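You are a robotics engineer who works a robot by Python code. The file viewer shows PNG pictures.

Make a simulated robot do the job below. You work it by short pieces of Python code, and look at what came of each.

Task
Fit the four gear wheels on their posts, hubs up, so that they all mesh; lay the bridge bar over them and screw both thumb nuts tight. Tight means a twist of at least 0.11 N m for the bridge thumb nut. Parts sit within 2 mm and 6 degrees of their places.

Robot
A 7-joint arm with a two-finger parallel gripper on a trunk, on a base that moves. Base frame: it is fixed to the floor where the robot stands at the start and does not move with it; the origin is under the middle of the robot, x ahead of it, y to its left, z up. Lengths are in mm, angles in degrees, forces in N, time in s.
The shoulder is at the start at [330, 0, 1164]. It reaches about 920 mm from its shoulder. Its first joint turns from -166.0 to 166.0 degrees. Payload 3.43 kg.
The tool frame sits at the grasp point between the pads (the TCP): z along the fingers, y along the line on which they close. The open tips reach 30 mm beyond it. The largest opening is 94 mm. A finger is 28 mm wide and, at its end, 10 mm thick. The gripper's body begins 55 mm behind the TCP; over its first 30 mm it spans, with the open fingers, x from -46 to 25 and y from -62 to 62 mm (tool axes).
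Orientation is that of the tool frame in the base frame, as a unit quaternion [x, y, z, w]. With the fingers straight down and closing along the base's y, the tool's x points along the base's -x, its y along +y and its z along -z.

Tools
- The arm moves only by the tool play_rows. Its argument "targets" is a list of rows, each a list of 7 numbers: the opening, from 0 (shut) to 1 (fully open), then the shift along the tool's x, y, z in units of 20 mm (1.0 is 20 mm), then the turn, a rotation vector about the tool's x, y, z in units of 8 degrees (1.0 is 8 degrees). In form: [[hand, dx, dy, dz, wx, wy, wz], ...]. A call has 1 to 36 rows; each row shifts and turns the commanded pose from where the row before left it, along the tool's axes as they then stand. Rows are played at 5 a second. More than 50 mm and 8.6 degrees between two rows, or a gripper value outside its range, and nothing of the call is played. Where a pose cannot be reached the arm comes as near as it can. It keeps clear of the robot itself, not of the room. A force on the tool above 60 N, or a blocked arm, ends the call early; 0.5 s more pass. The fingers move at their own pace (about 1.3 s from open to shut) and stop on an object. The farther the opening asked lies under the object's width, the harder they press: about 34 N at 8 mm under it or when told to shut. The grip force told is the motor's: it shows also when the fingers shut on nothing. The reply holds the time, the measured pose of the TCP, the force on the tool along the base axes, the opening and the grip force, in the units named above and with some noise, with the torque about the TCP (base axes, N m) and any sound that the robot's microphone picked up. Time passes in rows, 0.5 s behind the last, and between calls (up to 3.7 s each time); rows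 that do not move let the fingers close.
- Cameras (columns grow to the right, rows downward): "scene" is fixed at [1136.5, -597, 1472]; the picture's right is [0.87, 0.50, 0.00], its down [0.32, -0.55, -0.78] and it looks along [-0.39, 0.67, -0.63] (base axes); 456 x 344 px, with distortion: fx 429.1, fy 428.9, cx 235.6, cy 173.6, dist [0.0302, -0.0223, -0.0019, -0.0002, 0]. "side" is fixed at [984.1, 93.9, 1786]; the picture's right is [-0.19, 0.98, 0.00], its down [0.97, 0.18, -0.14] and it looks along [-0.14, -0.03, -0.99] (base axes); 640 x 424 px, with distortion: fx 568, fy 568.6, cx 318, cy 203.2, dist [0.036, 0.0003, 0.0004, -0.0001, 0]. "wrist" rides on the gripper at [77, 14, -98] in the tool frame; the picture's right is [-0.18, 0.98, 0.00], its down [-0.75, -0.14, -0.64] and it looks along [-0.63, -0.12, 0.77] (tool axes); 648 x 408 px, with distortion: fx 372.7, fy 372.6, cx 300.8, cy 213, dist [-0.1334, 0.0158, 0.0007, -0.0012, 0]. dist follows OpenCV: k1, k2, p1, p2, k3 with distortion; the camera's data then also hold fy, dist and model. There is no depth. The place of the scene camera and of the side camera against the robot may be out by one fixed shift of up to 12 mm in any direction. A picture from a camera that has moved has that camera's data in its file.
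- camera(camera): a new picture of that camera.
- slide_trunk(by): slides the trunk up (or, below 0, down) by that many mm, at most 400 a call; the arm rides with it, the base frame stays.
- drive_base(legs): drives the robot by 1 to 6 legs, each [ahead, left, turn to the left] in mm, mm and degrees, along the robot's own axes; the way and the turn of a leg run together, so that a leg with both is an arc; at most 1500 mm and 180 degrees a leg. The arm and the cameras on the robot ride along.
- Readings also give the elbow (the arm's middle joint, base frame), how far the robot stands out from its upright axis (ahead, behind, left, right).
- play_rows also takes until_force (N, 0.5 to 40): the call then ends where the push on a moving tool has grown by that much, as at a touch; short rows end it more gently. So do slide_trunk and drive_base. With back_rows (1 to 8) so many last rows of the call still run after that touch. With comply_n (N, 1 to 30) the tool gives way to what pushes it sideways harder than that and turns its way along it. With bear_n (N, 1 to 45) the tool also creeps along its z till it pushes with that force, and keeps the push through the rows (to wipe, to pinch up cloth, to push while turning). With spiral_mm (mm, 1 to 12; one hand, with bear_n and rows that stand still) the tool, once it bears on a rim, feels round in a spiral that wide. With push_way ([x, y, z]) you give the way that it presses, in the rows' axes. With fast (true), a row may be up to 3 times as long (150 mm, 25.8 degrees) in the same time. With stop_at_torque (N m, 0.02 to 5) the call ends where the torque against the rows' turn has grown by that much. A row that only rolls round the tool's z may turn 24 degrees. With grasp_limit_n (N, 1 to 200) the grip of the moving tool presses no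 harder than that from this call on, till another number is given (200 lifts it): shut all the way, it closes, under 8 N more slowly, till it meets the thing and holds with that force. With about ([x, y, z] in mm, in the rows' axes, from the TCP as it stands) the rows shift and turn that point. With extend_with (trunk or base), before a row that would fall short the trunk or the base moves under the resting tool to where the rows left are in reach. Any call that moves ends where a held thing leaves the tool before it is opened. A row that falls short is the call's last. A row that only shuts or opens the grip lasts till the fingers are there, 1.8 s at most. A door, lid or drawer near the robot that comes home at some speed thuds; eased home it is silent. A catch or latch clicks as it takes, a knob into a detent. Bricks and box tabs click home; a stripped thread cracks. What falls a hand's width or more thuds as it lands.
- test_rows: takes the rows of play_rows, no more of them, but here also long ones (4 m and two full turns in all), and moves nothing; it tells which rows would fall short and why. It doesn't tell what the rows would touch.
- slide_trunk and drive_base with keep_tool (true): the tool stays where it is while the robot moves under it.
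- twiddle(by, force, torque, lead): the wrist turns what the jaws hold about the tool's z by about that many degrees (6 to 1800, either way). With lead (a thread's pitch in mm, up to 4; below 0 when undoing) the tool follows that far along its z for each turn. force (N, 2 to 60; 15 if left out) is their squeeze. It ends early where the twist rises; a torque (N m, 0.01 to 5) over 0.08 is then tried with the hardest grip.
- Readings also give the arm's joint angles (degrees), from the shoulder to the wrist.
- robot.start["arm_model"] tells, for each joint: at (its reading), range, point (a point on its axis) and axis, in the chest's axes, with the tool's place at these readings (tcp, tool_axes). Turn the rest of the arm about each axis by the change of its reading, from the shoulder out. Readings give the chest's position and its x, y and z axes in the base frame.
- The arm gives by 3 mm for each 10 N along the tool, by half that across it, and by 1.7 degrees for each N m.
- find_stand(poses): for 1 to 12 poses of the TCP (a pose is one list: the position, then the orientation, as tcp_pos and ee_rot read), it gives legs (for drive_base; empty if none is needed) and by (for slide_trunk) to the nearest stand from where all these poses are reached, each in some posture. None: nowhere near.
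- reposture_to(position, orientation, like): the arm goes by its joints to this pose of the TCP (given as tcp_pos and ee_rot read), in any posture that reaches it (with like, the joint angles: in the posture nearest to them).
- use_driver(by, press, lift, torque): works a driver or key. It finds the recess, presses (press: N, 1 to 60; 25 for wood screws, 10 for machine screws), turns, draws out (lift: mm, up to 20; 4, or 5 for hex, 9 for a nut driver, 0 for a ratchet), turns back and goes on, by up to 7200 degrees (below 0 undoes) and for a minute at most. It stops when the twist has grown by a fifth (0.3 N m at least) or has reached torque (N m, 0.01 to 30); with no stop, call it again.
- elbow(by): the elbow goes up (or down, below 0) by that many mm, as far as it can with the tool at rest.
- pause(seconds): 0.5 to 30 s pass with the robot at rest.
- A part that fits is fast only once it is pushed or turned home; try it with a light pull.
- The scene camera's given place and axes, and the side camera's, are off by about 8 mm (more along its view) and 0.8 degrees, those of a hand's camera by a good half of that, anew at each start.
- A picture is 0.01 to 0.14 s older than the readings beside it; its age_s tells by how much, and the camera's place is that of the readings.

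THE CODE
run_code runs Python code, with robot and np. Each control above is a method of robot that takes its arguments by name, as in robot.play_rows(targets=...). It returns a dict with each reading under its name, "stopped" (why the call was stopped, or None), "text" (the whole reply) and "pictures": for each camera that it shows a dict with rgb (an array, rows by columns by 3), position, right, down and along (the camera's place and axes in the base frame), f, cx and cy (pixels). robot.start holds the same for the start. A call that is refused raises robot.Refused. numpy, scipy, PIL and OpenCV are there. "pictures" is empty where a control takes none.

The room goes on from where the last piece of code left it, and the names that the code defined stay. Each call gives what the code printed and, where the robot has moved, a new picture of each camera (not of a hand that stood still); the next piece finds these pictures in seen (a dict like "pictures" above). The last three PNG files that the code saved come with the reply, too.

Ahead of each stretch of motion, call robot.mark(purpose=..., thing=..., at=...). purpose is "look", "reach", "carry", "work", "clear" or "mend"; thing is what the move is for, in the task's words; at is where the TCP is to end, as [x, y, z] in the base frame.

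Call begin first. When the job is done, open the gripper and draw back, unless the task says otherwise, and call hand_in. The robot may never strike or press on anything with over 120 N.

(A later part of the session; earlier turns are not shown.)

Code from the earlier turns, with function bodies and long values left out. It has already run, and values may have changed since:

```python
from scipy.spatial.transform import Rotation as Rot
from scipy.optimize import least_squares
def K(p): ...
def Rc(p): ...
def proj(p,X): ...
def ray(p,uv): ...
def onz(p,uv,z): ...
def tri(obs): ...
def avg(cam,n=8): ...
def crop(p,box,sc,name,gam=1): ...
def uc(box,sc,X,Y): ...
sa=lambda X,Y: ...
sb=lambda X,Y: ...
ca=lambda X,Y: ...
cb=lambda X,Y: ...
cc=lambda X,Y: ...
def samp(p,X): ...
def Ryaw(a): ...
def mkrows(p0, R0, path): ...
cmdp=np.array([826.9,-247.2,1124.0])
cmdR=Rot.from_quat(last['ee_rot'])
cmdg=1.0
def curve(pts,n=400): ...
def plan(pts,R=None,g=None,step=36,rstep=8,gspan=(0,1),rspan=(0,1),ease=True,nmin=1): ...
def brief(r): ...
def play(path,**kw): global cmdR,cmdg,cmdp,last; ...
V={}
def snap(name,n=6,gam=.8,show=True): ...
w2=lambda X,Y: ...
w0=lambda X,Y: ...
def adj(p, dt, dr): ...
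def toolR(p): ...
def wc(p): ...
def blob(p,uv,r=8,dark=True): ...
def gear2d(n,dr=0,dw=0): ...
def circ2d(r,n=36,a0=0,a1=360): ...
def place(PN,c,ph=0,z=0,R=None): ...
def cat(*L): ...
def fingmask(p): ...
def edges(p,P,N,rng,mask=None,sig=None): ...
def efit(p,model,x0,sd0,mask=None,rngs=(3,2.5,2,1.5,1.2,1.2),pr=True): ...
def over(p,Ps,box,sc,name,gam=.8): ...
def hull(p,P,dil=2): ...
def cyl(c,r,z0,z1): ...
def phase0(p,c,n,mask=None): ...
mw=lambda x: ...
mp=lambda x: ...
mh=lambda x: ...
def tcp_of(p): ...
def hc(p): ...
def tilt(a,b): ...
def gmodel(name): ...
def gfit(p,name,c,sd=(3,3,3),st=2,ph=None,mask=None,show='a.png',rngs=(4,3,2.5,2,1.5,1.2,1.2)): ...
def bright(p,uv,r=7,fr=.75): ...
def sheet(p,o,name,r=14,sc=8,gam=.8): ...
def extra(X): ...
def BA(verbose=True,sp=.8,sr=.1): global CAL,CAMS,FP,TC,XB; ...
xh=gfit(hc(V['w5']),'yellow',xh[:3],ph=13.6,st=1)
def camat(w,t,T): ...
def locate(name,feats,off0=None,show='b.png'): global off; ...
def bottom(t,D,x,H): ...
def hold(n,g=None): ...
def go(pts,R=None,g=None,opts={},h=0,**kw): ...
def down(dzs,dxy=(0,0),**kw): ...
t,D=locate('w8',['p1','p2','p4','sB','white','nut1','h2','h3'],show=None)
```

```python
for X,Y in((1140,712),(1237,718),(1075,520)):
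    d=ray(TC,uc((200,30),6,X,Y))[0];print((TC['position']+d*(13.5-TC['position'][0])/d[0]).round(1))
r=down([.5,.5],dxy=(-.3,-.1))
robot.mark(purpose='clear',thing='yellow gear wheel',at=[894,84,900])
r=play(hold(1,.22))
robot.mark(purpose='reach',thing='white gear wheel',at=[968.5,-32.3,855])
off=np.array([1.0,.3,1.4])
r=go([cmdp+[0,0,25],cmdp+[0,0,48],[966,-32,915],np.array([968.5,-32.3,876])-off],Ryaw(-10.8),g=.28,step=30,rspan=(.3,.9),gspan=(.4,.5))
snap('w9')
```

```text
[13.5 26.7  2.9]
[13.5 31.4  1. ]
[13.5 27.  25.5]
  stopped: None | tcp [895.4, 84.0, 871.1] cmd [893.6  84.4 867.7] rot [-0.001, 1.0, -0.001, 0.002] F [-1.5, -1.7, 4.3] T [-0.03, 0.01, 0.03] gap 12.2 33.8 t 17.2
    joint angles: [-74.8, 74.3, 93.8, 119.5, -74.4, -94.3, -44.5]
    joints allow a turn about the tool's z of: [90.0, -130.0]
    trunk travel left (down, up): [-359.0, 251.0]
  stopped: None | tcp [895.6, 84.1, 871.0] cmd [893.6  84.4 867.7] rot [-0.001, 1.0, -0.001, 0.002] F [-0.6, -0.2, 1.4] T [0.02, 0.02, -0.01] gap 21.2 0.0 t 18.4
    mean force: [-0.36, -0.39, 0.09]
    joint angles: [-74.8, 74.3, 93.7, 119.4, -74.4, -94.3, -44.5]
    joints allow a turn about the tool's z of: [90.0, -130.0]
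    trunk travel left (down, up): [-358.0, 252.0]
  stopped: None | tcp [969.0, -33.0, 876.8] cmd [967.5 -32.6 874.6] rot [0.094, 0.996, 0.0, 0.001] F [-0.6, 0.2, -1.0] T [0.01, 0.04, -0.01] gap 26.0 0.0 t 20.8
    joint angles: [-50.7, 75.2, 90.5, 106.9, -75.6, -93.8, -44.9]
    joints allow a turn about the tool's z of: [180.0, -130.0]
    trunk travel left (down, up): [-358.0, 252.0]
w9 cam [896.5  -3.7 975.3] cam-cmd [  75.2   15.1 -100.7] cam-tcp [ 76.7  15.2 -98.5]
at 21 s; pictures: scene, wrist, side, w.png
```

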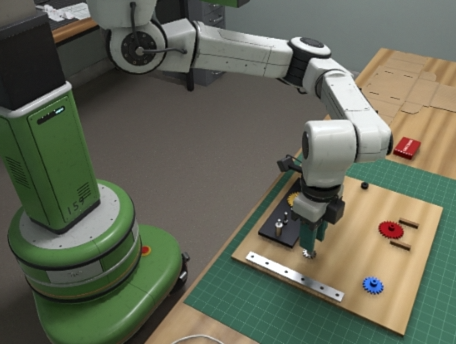

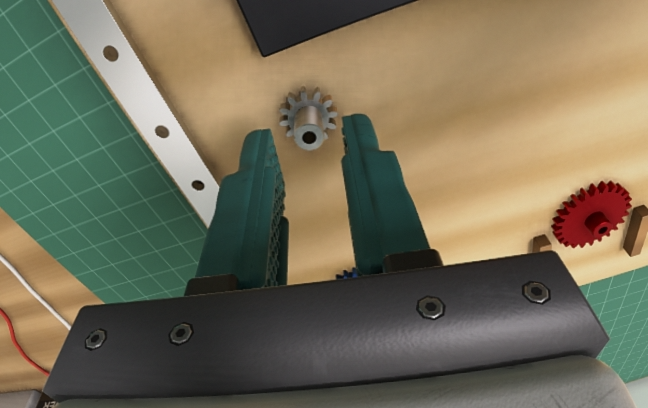

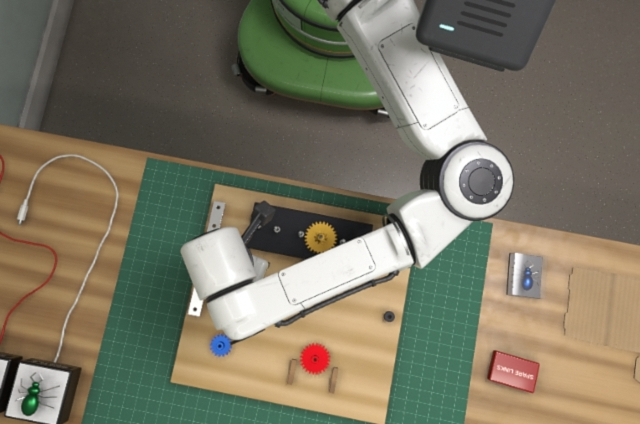

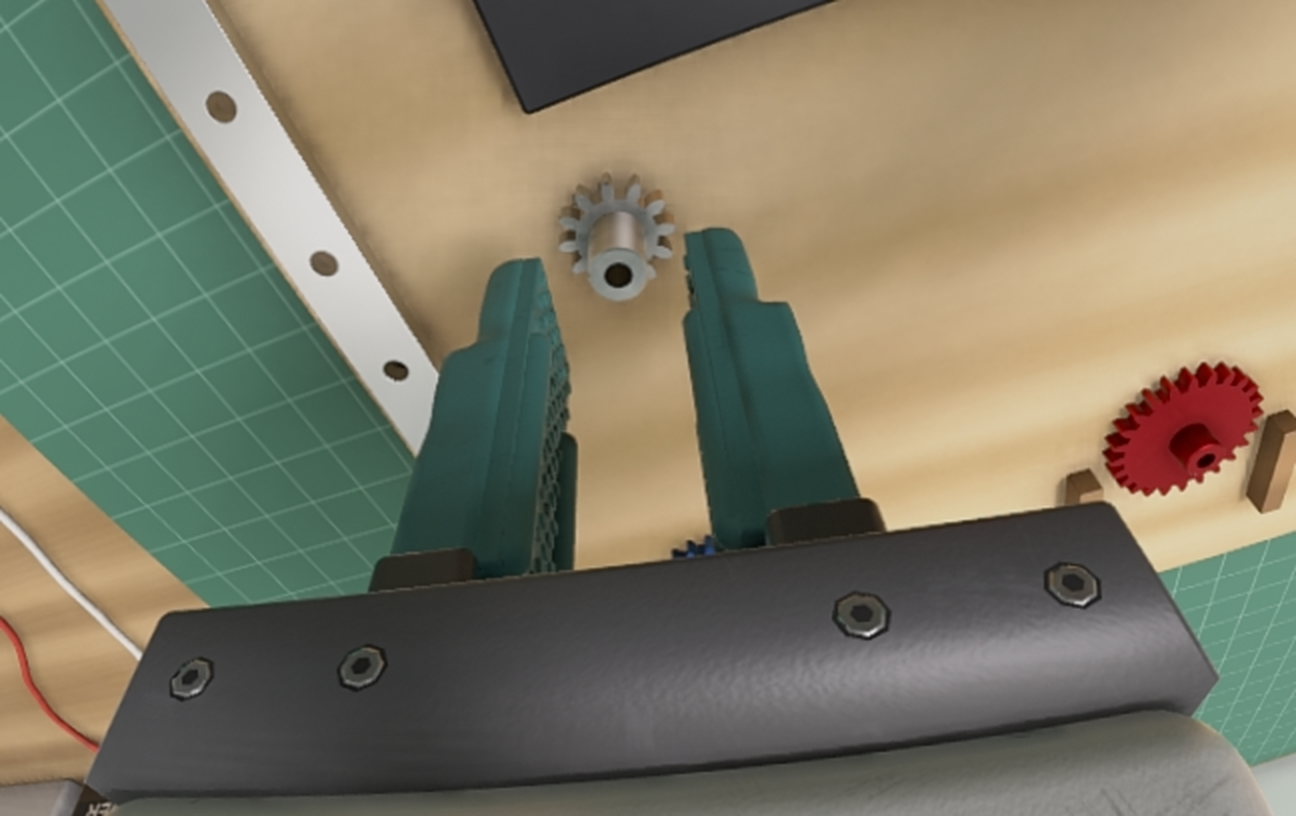

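```python
t,D=locate('w9',['white','h2','h3','h4','red'],show=None)
gw=gfit(CAMS['w9'],'white',XB['white'],st=.1,sd=(1,1,.2),show=None)
assert np.linalg.norm(t[:2]-XB['white'][:2])<2.5
r=go([np.array([*XB['white'][:2],853.5])-off],g=.22,step=12)
r=play(hold(1,0.))
snap('w10',show=False)
xh=gfit(hc(V['w10']),'white',[0,0,-19.3],st=.3)
assert 10<r['finger_gap']<14
```

```text
w9 tcp [969.03 -31.88 875.79] off [1.53 0.72 1.19] rot [ 0.15 -0.04 -0.03] res {'white': 0.11, 'h2': 0.22, 'h3': 0.08, 'h4': 4.44, 'red': 0.02}
  fit [968.9  -32.5  833.48  20.11  -0.02  -0.03] sd [0.2  0.07 0.4  0.12 0.09 0.09] n 152 / 180 rms 0.29
  stopped: None | tcp [968.7, -34.0, 853.7] cmd [967.  -33.1 852.3] rot [0.094, 0.996, 0.0, 0.0] F [0.5, 0.2, 0.1] T [0.01, -0.02, 0.02] gap 20.8 0.1 t 21.9
    joint angles: [-50.8, 73.2, 92.3, 106.0, -73.2, -92.5, -44.3]
    joints allow a turn about the tool's z of: [200.0, -140.0]
    trunk travel left (down, up): [-358.0, 252.0]
  stopped: None | tcp [968.2, -34.3, 853.8] cmd [967.  -33.1 852.3] rot [0.094, 0.996, 0.0, 0.0] F [0.1, 0.7, 0.1] T [-0.02, 0.03, -0.02] gap 11.8 34.6 t 22.7
    mean force: [-0.21, 0.04, 0.01]
    joint angles: [-50.8, 73.2, 92.2, 106.1, -73.3, -92.5, -44.4]
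    joints allow a turn about the tool's z of: [200.0, -140.0]
    trunk travel left (down, up): [-358.0, 252.0]
w10 cam [894.8  -5.1 952.2] cam-cmd [ 76.1  14.  -99.9] cam-tcp [ 77.6  14.9 -98.4]
  fit [  0.68  -0.25 -19.51   0.61  -0.38  -0.12] sd [0.33 0.07 0.52 0.47 0.36 0.28] n 60 / 180 rms 0.34
at 23 s; pictures: scene, wrist, side, a.png
```

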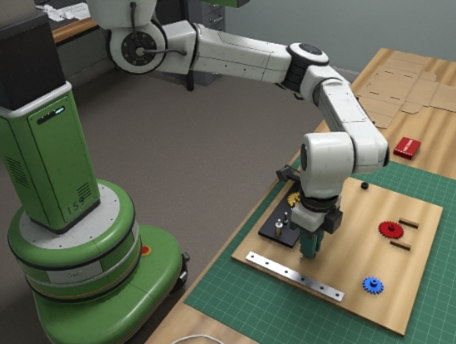

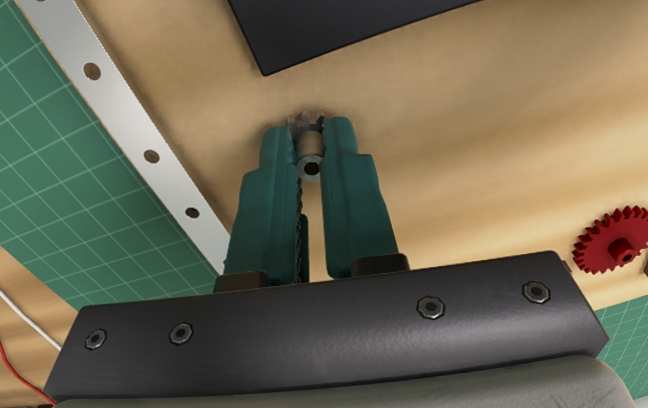

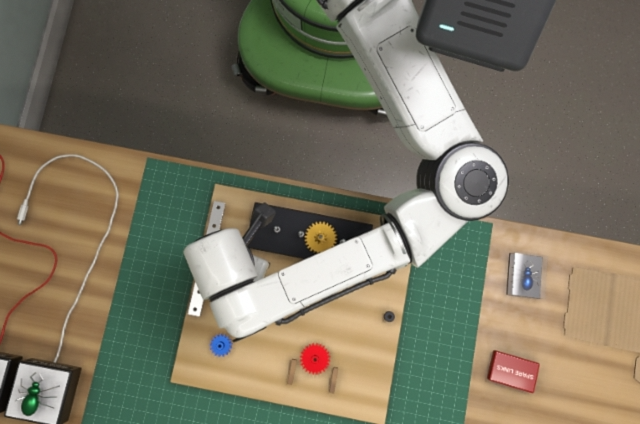

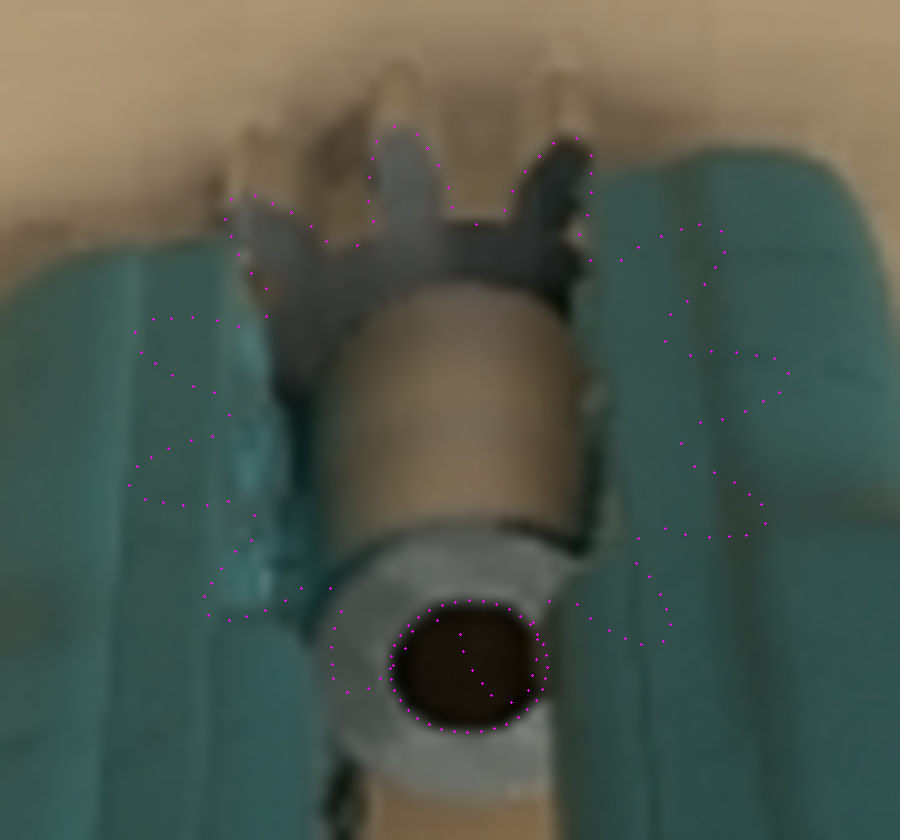

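```python
def cfeat(p,k,rngs=(2.5,2,1.5,1.2)):
    r0={'h':3.2,'p':2.0,'s':1.9,'n':3.2}.get(k[0],3.0);c=XB[k]
    x=efit(p,lambda x:place(circ2d(x[2],32),[x[0],x[1],c[2]]),[c[0],c[1],r0],[3,3,.15],None,rngs,pr=False)
    return proj(p,[x[0],x[1],c[2]])[0],x[2]
def locate(name,feats,off0=None,show=None,man={}):
    global off
    w=V[name];T0=Rot.from_matrix(toolR(w));x=np.zeros(6)
    t0=(w['cmdp']+(off if off0 is None else off0))
    t1=(tcp_of(wc(w))[0]+w['tcp'])/2
    t0=t1 if np.linalg.norm(t1-t0)>3 else (t0+t1)/2
    cam=lambda x:camat(w,t0+x[:3],Rot.from_rotvec(np.radians(x[3:]))*T0)
    for it in range(3):
        p=cam(x);o=dict(man)
        for k in feats:
            uv=proj(p,XB[k])[0];d=np.linalg.norm(XB[k]-p['position'])
            if not(5<uv[0]<642 and 5<uv[1]<300):continue
            if it==0:o[k]=bright(w,uv,fr=.85) if k[0] in 'ps' else blob(w,uv,int(round(5*373/d)))
            else:o[k]=cfeat(p,k)[0]
        f=lambda x:np.r_[((proj(cam(x),[XB[k] for k in o])-np.array(list(o.values())))/.15).ravel(),x/[2,2,2,.12,.12,.12]]
        so=least_squares(f,x,loss='soft_l1');so=least_squares(f,so.x,loss='cauchy',f_scale=2);x=so.x
    p=cam(x);CAMS[name]=p;t,T=tcp_of(p);off=t-w['cmdp'];w['obs']=o
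    print(name,'tcp',t.round(2),'off',off.round(2),'rot',np.degrees((T*w['cmdR'].inv()).as_rotvec()).round(2),'res',dict(zip(o,np.linalg.norm(so.fun[:-6].reshape(-1,2)*.15,axis=1).round(2).tolist())))
    if show: sheet(w,o,show)
    return t,T*Ryaw(0).inv()
t,D=locate('w9',['white','h2','h3','h4','red'])
t,D=locate('w10',['h2','h3','h4','red'],show='b.png')
c=D.inv().apply(XB['white']-t);print(c)
xh=gfit(hc(V['w10']),'white',[.6,-.25,c[2]],sd=(2,2,.2),st=.2,ph=.7,show=None)
off=np.array([.9,.2,1.4])
robot.mark(purpose='carry',thing='white gear wheel',at=[893,123,868])
tg=XB['p4']+[0,0,24+4]-xh[:3]-off
r=go([cmdp+[0,0,55],[905,115,915],tg],Ryaw(0),step=28,rspan=(.15,.8),h=2)
snap('w11');
t,D=locate('w11',['p1','p2','p3','sB','nut1','nut2','h3','h4'])
xh=gfit(hc(V['w11']),'white',xh[:3],sd=(2,2,.15),st=.3,ph=xh[3],show=None)
print(bottom(t,D,xh,24)-XB['p4'])
gy=gfit(CAMS['w11'],'yellow',[*XB['p3'][:2],848.5],ph=13.6,st=1)
```

```text
w9 tcp [968.97 -31.85 875.77] off [1.47 0.75 1.17] rot [ 0.14 -0.07 -0.04] res {'white': 0.1, 'h2': 0.17, 'h3': 0.04, 'h4': 0.04, 'red': 0.03}
w10 tcp [968.28 -33.59 853.28] off [ 1.33 -0.5   0.97] rot [ 0.04  0.05 -0.02] res {'h2': 0.15, 'h3': 0.03, 'h4': 0.34, 'red': 0.07}
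[ -0.00782042   1.23011259 -19.07341329]
  fit [  0.45  -0.22 -19.15   0.4   -0.59  -0.1 ] sd [0.13 0.05 0.2  0.41 0.33 0.2 ] n 59 / 180 rms 0.32
  stopped: None | tcp [894.0, 121.3, 902.9] cmd [892.3 123.  899.9] rot [0.003, 1.0, -0.001, 0.0] F [-0.4, 0.7, 0.3] T [-0.02, 0.01, -0.02] gap 11.8 34.5 t 25.6
    mean force: [0.09, 0.01, -0.09]
    joint angles: [-79.1, 76.7, 89.9, 118.5, -78.4, -96.3, -38.4]
    joints allow a turn about the tool's z of: [70.0, -140.0]
    trunk travel left (down, up): [-358.0, 252.0]
w11 cam [ 817.1  137.9 1000.8] cam-cmd [  75.2   14.9 -100.9] cam-tcp [ 76.9  16.6 -97.9]
w11 tcp [893.51 122.78 902.14] off [ 1.21 -0.24  2.22] rot [-0.05  0.06 -0.21] res {'p1': 0.44, 'p2': 0.05, 'p3': 0.19, 'sB': 0.03, 'nut1': 0.03, 'nut2': 0.07, 'h3': 0.04, 'h4': 0.09}
  fit [  0.44  -0.22 -19.15   0.34  -0.63   0.25] sd [0.1  0.05 0.15 0.41 0.31 0.31] n 51 / 180 rms 0.3
[ 0.13944534 -0.74655123  4.82622204]
  fit [893.4   84.85 848.96  13.37   0.    -0.18] sd [0.09 0.06 0.2  0.04 0.12 0.12] n 284 / 348 rms 0.22
at 26 s; pictures: scene, wrist, side, b.png, w.png, a.png
```

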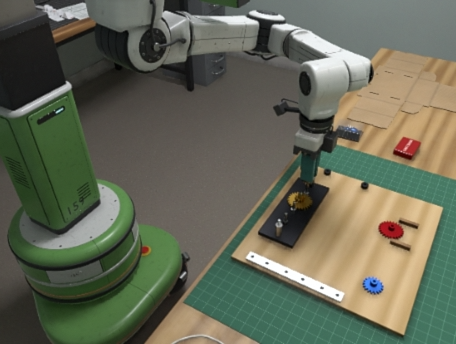

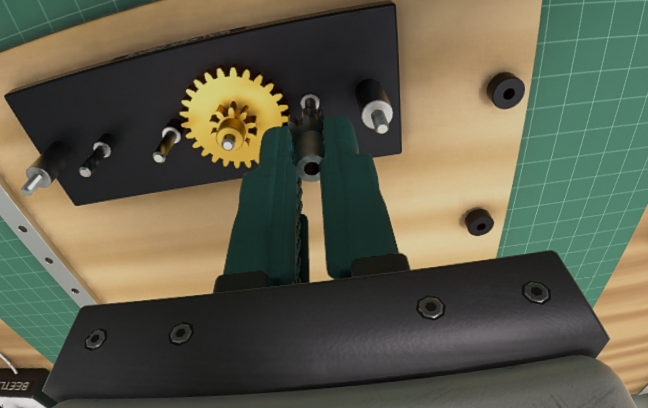

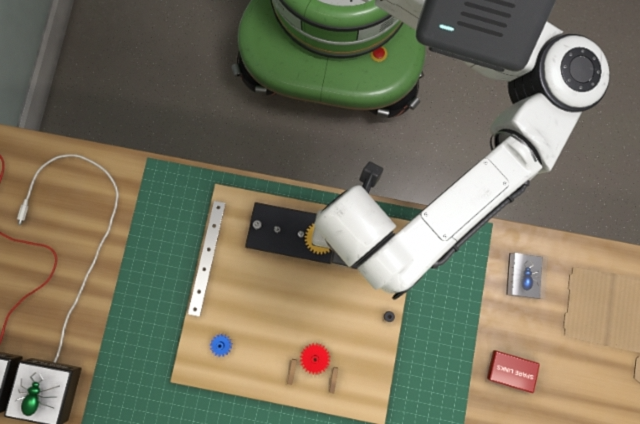

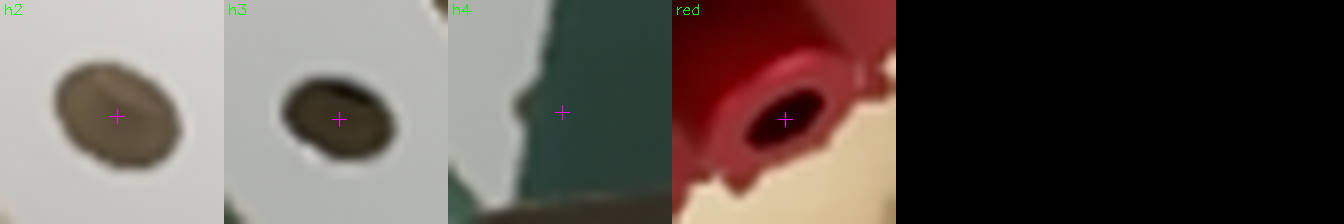

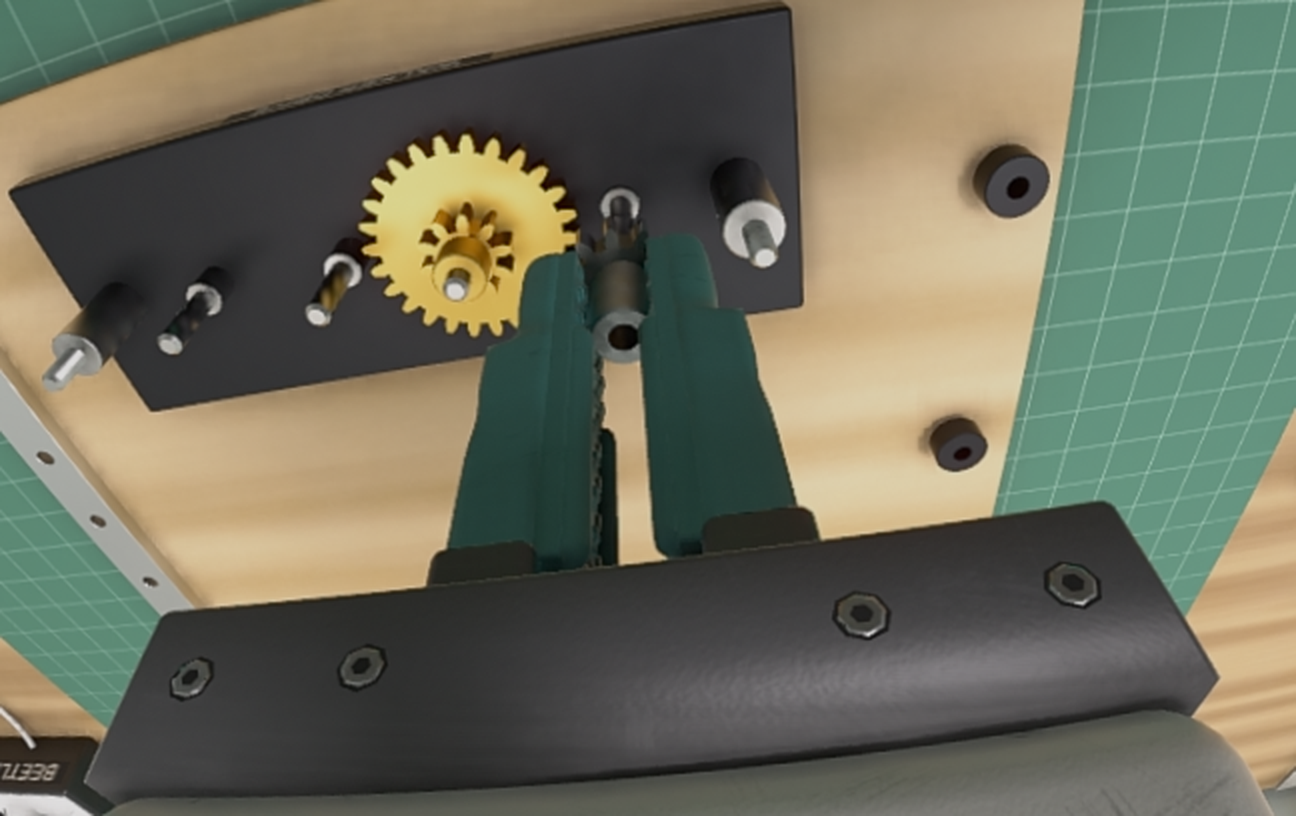

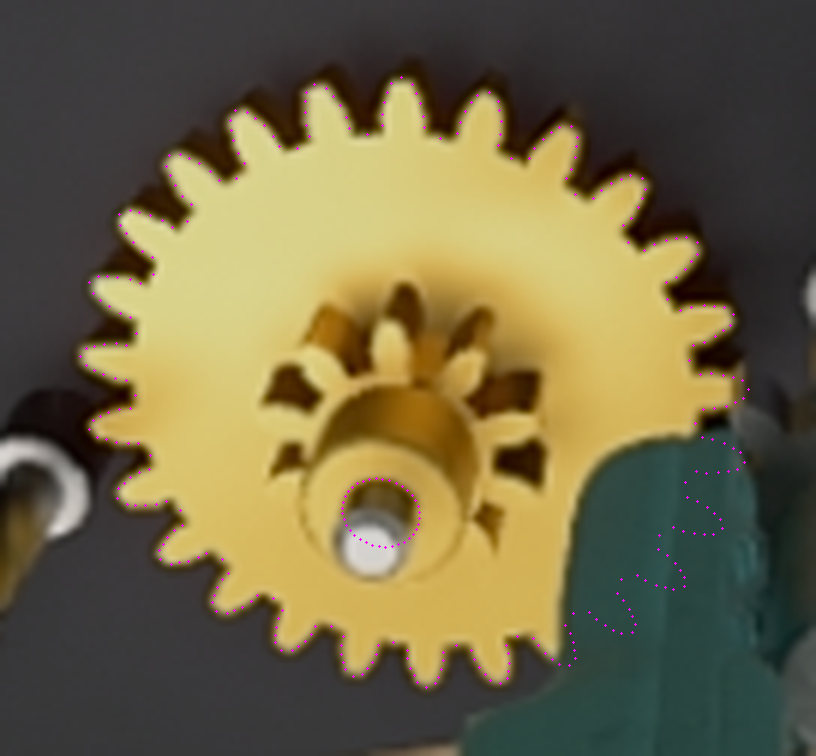

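```python
r=go([cmdp+[-.2,.6,-4.0]],Ryaw(1.0),nmin=3)
snap('w12',show=False)
t,D=locate('w12',['p1','p2','p3','sB','nut1','nut2','h2','h3','h4'])
e=bottom(t,D,xh,24)-XB['p4'];print(e)
if np.linalg.norm(e[:2])<.8:
    r=down([.6,1,1.2,1.5,2,3,4,4,4,2,1.5,1.5,2,1.5,1],dxy=-e[:2]*.8,until_force=8)
    snap('w13')
```

```text
stopped: None | tcp [893.0, 122.4, 897.5] cmd [892.1 123.6 895.9] rot [-0.006, 1.0, -0.001, 0.0] F [-0.2, -0.5, 0.2] T [0.02, 0.05, 0.04] gap 11.8 34.2 t 26.5
    joint angles: [-79.4, 76.3, 90.3, 118.4, -77.8, -96.1, -38.8]
    joints allow a turn about the tool's z of: [70.0, -140.0]
    trunk travel left (down, up): [-358.0, 252.0]
w12 cam [816.2 138.7 996.9] cam-cmd [  75.6   16.4 -101. ] cam-tcp [ 76.5  17.6 -99.4]
w12 tcp [893.29 124.21 897.67] off [1.18 0.59 1.76] rot [-0.06  0.07 -0.39] res {'p1': 0.14, 'p2': 0.26, 'p3': 0.14, 'sB': 0.1, 'nut1': 0.05, 'nut2': 0.1, 'h2': 0.08, 'h3': 0.11, 'h4': 0.11}
[-0.09126492  0.68296561  0.36076984]
  stopped: None | tcp [893.8, 123.2, 866.5] cmd [892.2 123.1 865.1] rot [-0.009, 1.0, 0.0, -0.002] F [-0.5, -2.0, -0.1] T [-0.03, -0.01, 0.03] gap 11.8 34.1 t 29.9
    joint angles: [-79.7, 74.5, 93.9, 117.3, -74.5, -93.8, -38.7]
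    joints allow a turn about the tool's z of: [90.0, -140.0]
    trunk travel left (down, up): [-358.0, 252.0]
w13 cam [817.4 135.3 967.3] cam-cmd [  74.6   13.5 -102.2] cam-tcp [  76.2   13.4 -100.8]
at 30 s; pictures: scene, wrist, side, w.png
```

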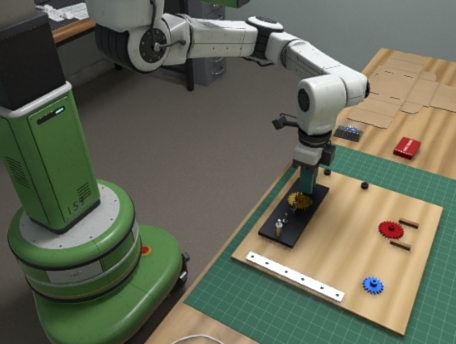

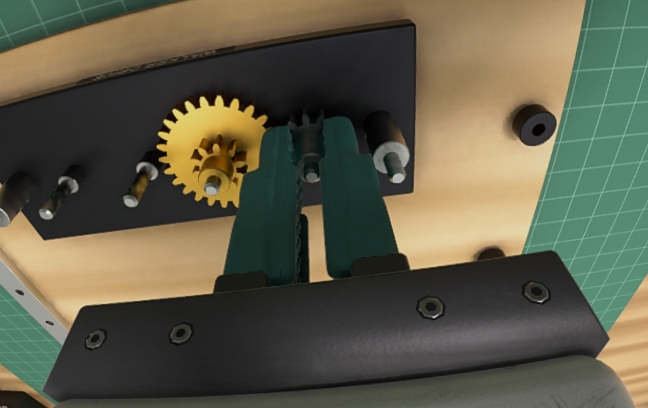

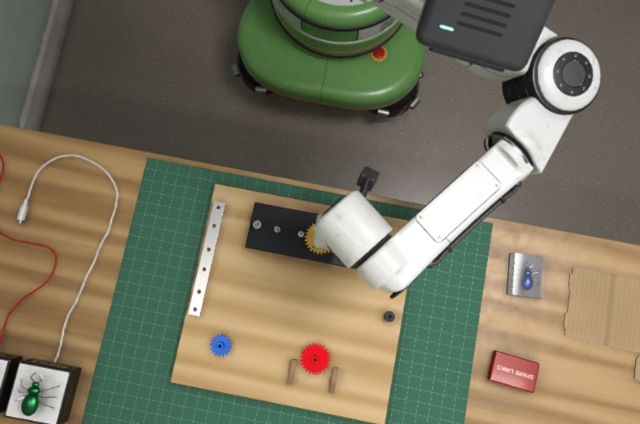

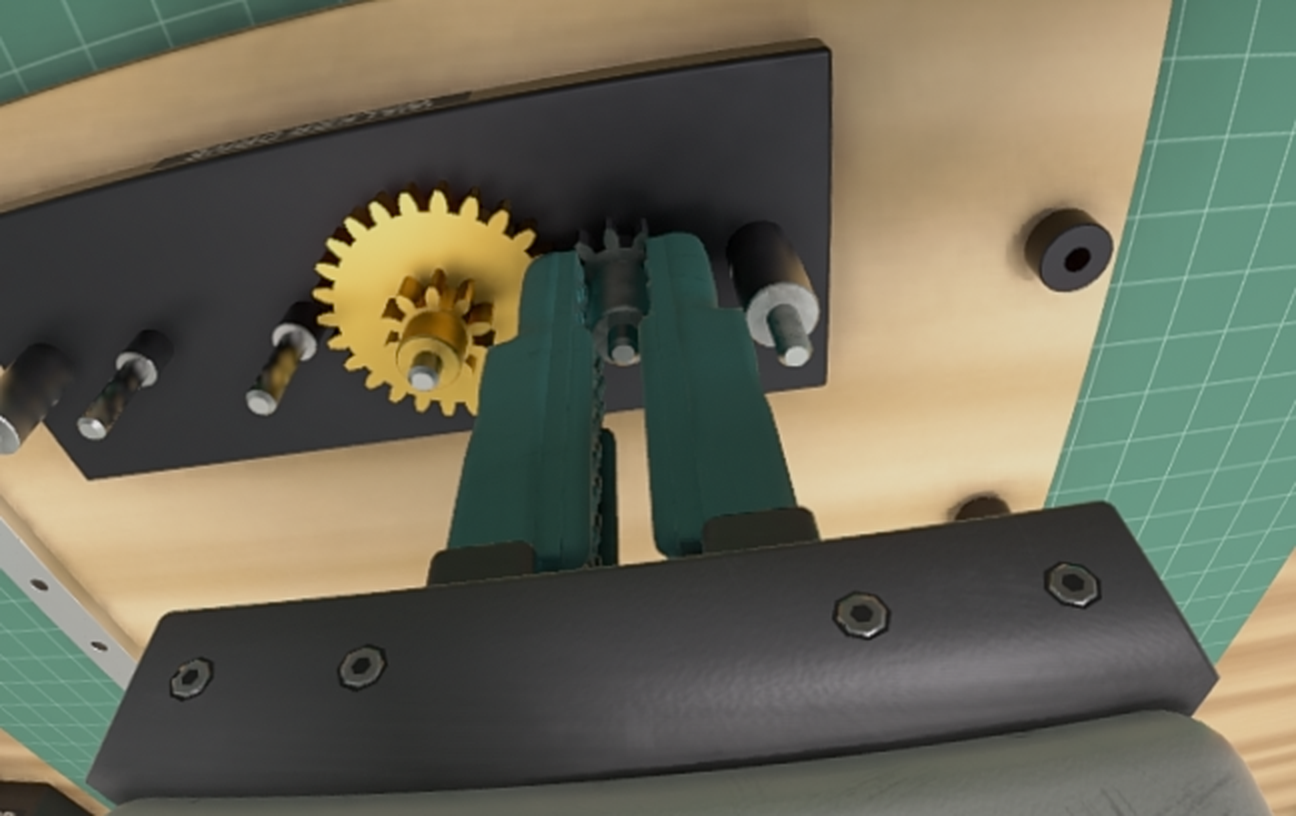

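```python
t,D=locate('w13',['p1','p2','p3','p4','sB','nut1','h2','h3'])
print('white top',t+D.apply(xh[:3]))
gy=gfit(CAMS['w13'],'yellow',[*XB['p3'][:2],848.5],ph=13.4,st=1,show=None)
def pinion(p,gy,ph=23.3):
    m=fingmask(p)|hull(p,cyl(gy[:3],6.5,-9,0),1);mp=lambda x:place(gear2d(10,-.1,0),x[:3],x[3])
    x=efit(p,mp,[gy[0],gy[1],gy[2]-9,ph],[.1,.1,.3,9],m);return x
xp=pinion(CAMS['w13'],gy)
for k in('w3','w9','w10'): gr=gfit(CAMS[k],'red',XB['red'],st=.1,sd=(1,1,.2),show='a.png')
gb=gfit(CAMS['w3'],'blue',XB['blue'],st=.1,sd=(1,1,.2),show='b.png')
def meshphase(ca,pa,na,cb_,nb):
    a=np.degrees(np.arctan2(*(cb_-ca)[1::-1]));pt=360/na
    d=((pa+pt/2-a)+pt/2)%pt-pt/2   # gap centre off the line
    return (a+180-d*na/nb)%(360/nb)
wrap=lambda a,p:(a+p/2)%p-p/2
need=meshphase(XB['p3'],xp[3],10,XB['p2'],24);print(need,wrap(need-gr[3],15))
```

```text
w13 tcp [893.61 123.26 867.26] off [1.43 0.19 2.14] rot [0.1  0.13 0.11] res {'p1': 0.11, 'p2': 0.16, 'p3': 0.13, 'p4': 0.69, 'sB': 0.32, 'nut1': 0.09, 'h3': 0.09}
white top [894.00133525 123.08419953 848.10832565]
  fit [893.55  84.82 848.58  13.36  -0.11  -0.21] sd [0.08 0.06 0.16 0.04 0.1  0.1 ] n 245 / 348 rms 0.21
  fit [893.56  84.8  839.66  23.  ] sd [0.08 0.06 0.14 0.19] n 70 / 120 rms 0.34
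  fit [1091.85  113.3   826.12    3.82   -0.01    0.15] sd [0.19 0.03 0.19 0.08 0.09 0.13] n 209 / 324 rms 0.26
  fit [1091.69  113.16  826.21    3.82   -0.08   -0.03] sd [0.25 0.16 0.2  0.08 0.08 0.07] n 261 / 324 rms 0.21
  fit [1091.65  113.39  826.16    4.29    0.02    0.01] sd [0.3  0.24 0.21 0.36 0.1  0.1 ] n 79 / 324 rms 0.16
  fit [1100.73  -45.2   826.07    2.88    0.16    0.1 ] sd [0.19 0.17 0.18 0.16 0.17 0.13] n 205 / 240 rms 0.29
5.60058077863647 1.3113367963943556
at 30 s; pictures: a.png, b.png
```

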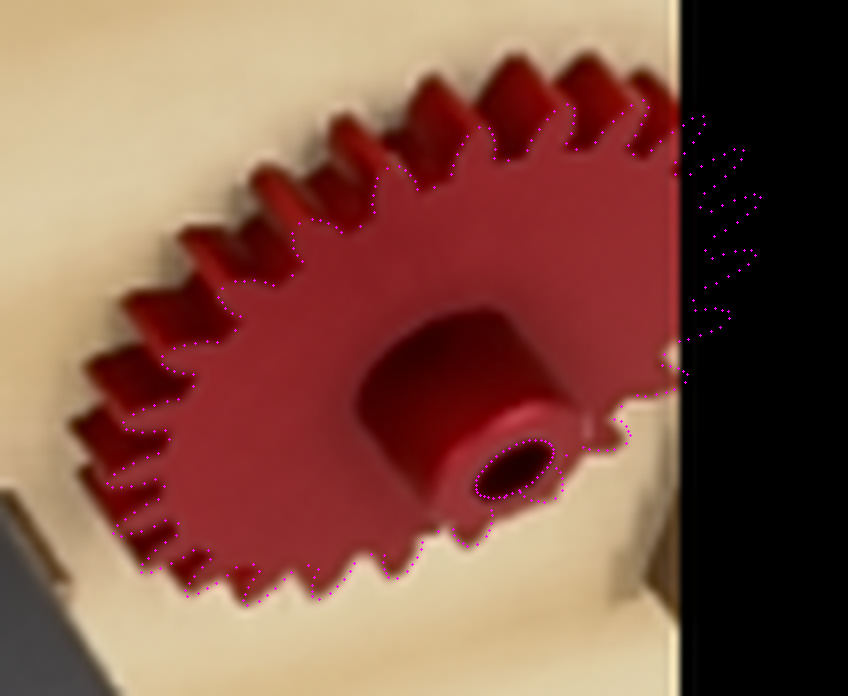

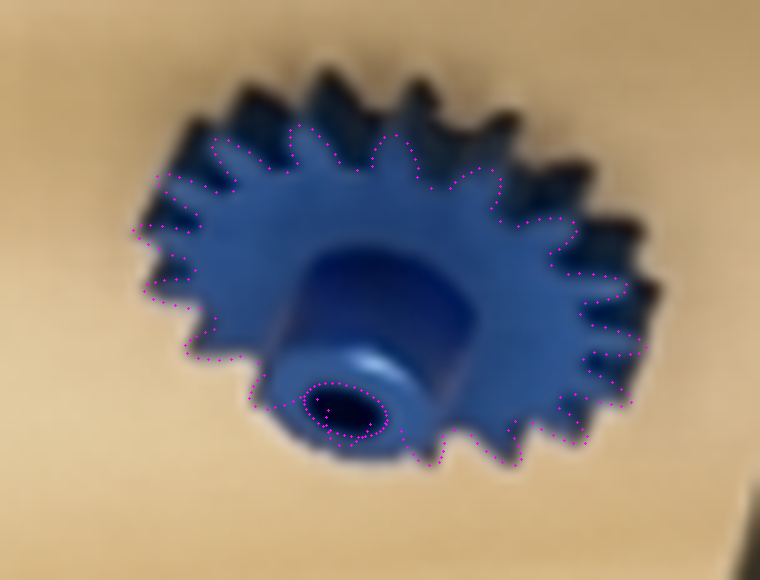

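```python
robot.mark(purpose='clear',thing='white gear wheel',at=[893,123,900])
r=play(hold(1,.18))
robot.mark(purpose='reach',thing='red gear wheel',at=[1092,113.3,848])
off=np.array([1.2,0,1.3])
r=go([cmdp+[0,0,25],cmdp+[0,0,50],[1088,113,912],np.array([1091.9,113.3,868])-off],Ryaw(-1.8),g=.28,step=32,rspan=(.3,.9),gspan=(.45,.5),h=1)
snap('w14')
p=camat(V['w14'],cmdp+off,cmdR);g_=gfit(p,'red',XB['red'],st=.2,ph=3.8);print(g_[:3]-cmdp-off)
```

```text
stopped: None | tcp [894.0, 123.4, 866.1] cmd [892.2 123.1 865.1] rot [-0.009, 1.0, 0.0, -0.002] F [0.2, 0.6, 0.4] T [0.0, 0.0, 0.01] gap 16.8 0.0 t 30.7
    mean force: [-0.4, -0.67, -0.12]
    joint angles: [-79.7, 74.4, 93.9, 117.3, -74.4, -93.8, -38.6]
    joints allow a turn about the tool's z of: [90.0, -140.0]
    trunk travel left (down, up): [-358.0, 252.0]
  stopped: None | tcp [1092.0, 113.1, 869.6] cmd [1090.7  113.3  866.7] rot [0.018, 1.0, 0.002, 0.002] F [-0.2, -0.3, -0.6] T [-0.02, -0.01, 0.02] gap 25.8 0.0 t 33.8
    joint angles: [-52.7, 77.5, 87.1, 76.2, -76.9, -89.7, -21.2]
    joints allow a turn about the tool's z of: [190.0, -160.0]
    trunk travel left (down, up): [-358.0, 252.0]
w14 cam [1014.8  129.6  968. ] cam-cmd [  76.4   13.9 -101.3] cam-tcp [ 77.7  14.1 -98.4]
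  fit [1091.66  112.9   824.38    3.93   -0.22    0.23] sd [0.11 0.03 0.21 0.05 0.14 0.14] n 235 / 324 rms 0.22
[ -0.24231652  -0.40133961 -43.61702494]
at 34 s; pictures: scene, wrist, side, w.png, a.png
```

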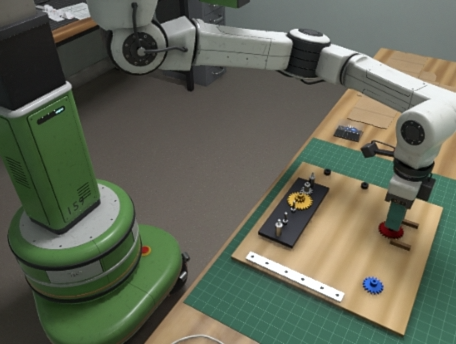

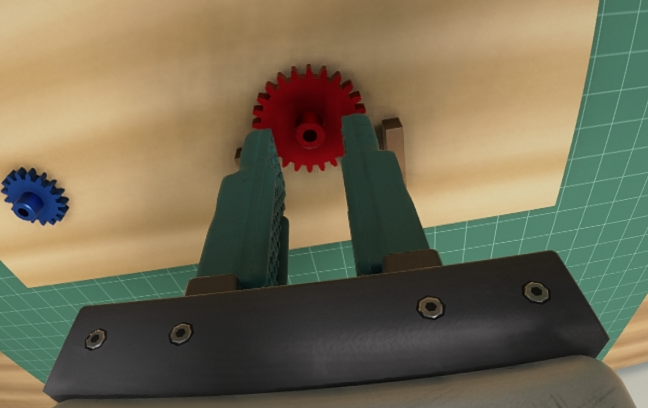

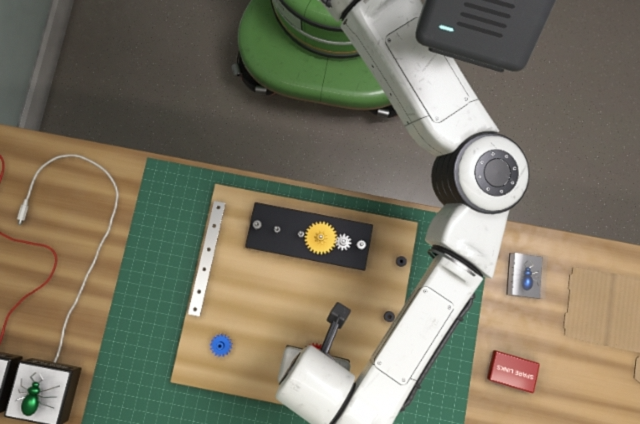

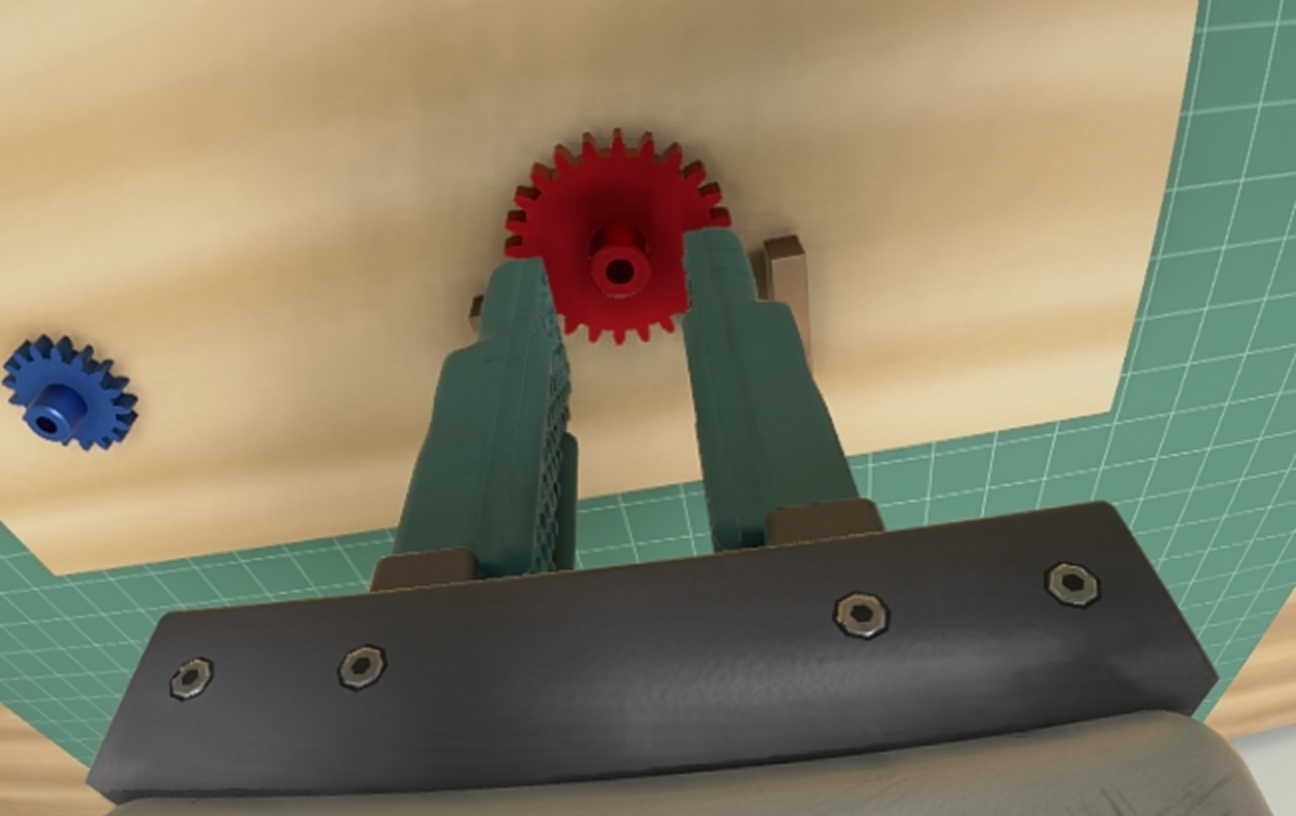

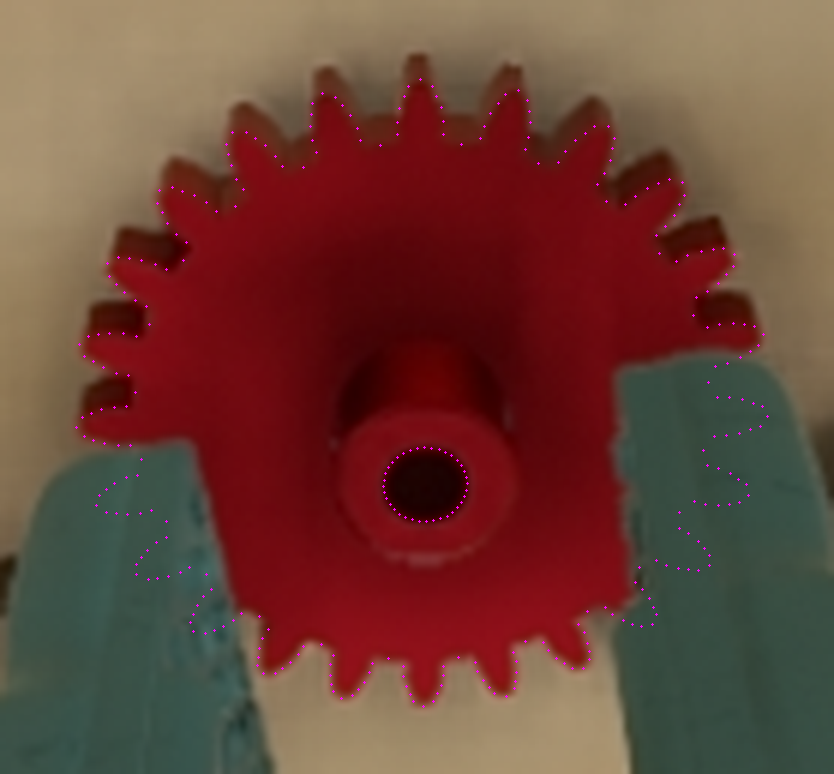

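```python
r=go([cmdp+[-.1,-.2,-21.6]],g=.22,step=12)
r=play(hold(1,0.))
snap('w15',show=False)
xh=gfit(hc(V['w15']),'red',[0,0,-22],st=.2,ph=5.7,show=None)
assert 10<r['finger_gap']<14 and np.linalg.norm(xh[:3]-[0,0,-22])<2.5
off=np.array([1.0,.5,1.8])
robot.mark(purpose='carry',thing='red gear wheel',at=[894,50.5,870])
tg=XB['p2']+[0,0,16+4]-xh[:3]-off
r=go([cmdp+[0,0,58],[915,55,912],tg],Ryaw(0),step=30,rspan=(.15,.8),h=2)
snap('w16');
t,D=locate('w16',['p1','p3','p4','sB','nut1','nut2','h1','h2','h3','h4'])
xh=gfit(hc(V['w16']),'red',xh[:3],sd=(2,2,.3),st=.5,ph=xh[3],show='a.png')
print(bottom(t,D,xh,16)-XB['p2'],'phase',xh[3]+np.degrees(D.as_rotvec()[2]))
```

```text
stopped: None | tcp [1092.1, 111.4, 848.4] cmd [1090.6  113.1  845.1] rot [0.018, 1.0, 0.001, 0.001] F [0.0, -0.9, 1.9] T [-0.08, 0.04, 0.0] gap 22.5 0.8 t 35.1
    joint angles: [-52.6, 75.6, 87.9, 75.4, -75.4, -88.3, -20.7]
    joints allow a turn about the tool's z of: [190.0, -160.0]
    trunk travel left (down, up): [-358.0, 252.0]
  stopped: None | tcp [1092.4, 111.4, 848.5] cmd [1090.6  113.1  845.1] rot [0.017, 1.0, 0.001, 0.001] F [-0.2, -0.6, 1.2] T [-0.01, -0.01, 0.01] gap 11.9 33.9 t 35.9
    mean force: [0.01, -0.06, 1.83]
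    joint angles: [-52.6, 75.6, 87.8, 75.3, -75.5, -88.4, -20.6]
    joints allow a turn about the tool's z of: [190.0, -160.0]
    trunk travel left (down, up): [-358.0, 252.0]
w15 cam [1014.7  130.6  946. ] cam-cmd [  76.4   15.1 -100.9] cam-tcp [ 78.3  16.7 -97.5]
  fit [  0.54  -0.18 -22.03   5.8   -0.03   0.02] sd [0.1  0.03 0.17 0.07 0.12 0.15] n 190 / 324 rms 0.22
  stopped: None | tcp [894.1, 47.8, 896.8] cmd [892.3  50.1 894.4] rot [0.001, 1.0, -0.002, 0.0] F [0.3, 0.2, 0.5] T [0.01, 0.0, 0.0] gap 11.9 34.0 t 39.0
    mean force: [0.34, -0.29, -0.41]
    joint angles: [-69.2, 75.6, 90.6, 121.8, -77.5, -96.9, -51.6]
    joints allow a turn about the tool's z of: [90.0, -120.0]
    trunk travel left (down, up): [-358.0, 252.0]
w16 cam [816.9  64.4 994.7] cam-cmd [  75.4   14.3 -100.3] cam-tcp [ 77.2  16.6 -97.9]
w16 tcp [893.24  49.34 896.36] off [ 0.96 -0.76  1.96] rot [-0.12  0.08 -0.17] res {'p1': 0.34, 'p3': 0.07, 'p4': 0.14, 'sB': 0.36, 'nut1': 0.1, 'nut2': 0.01, 'h1': 0.13, 'h2': 0.04, 'h3': 0.07, 'h4': 0.15}
  fit [  0.11  -0.12 -21.27   5.77  -0.14   0.14] sd [0.1  0.03 0.17 0.07 0.15 0.19] n 196 / 324 rms 0.24
[-0.56202396 -1.30567511  4.91921488] phase 5.599489922742227
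at 39 s; pictures: scene, wrist, side, w.png, a.png
```

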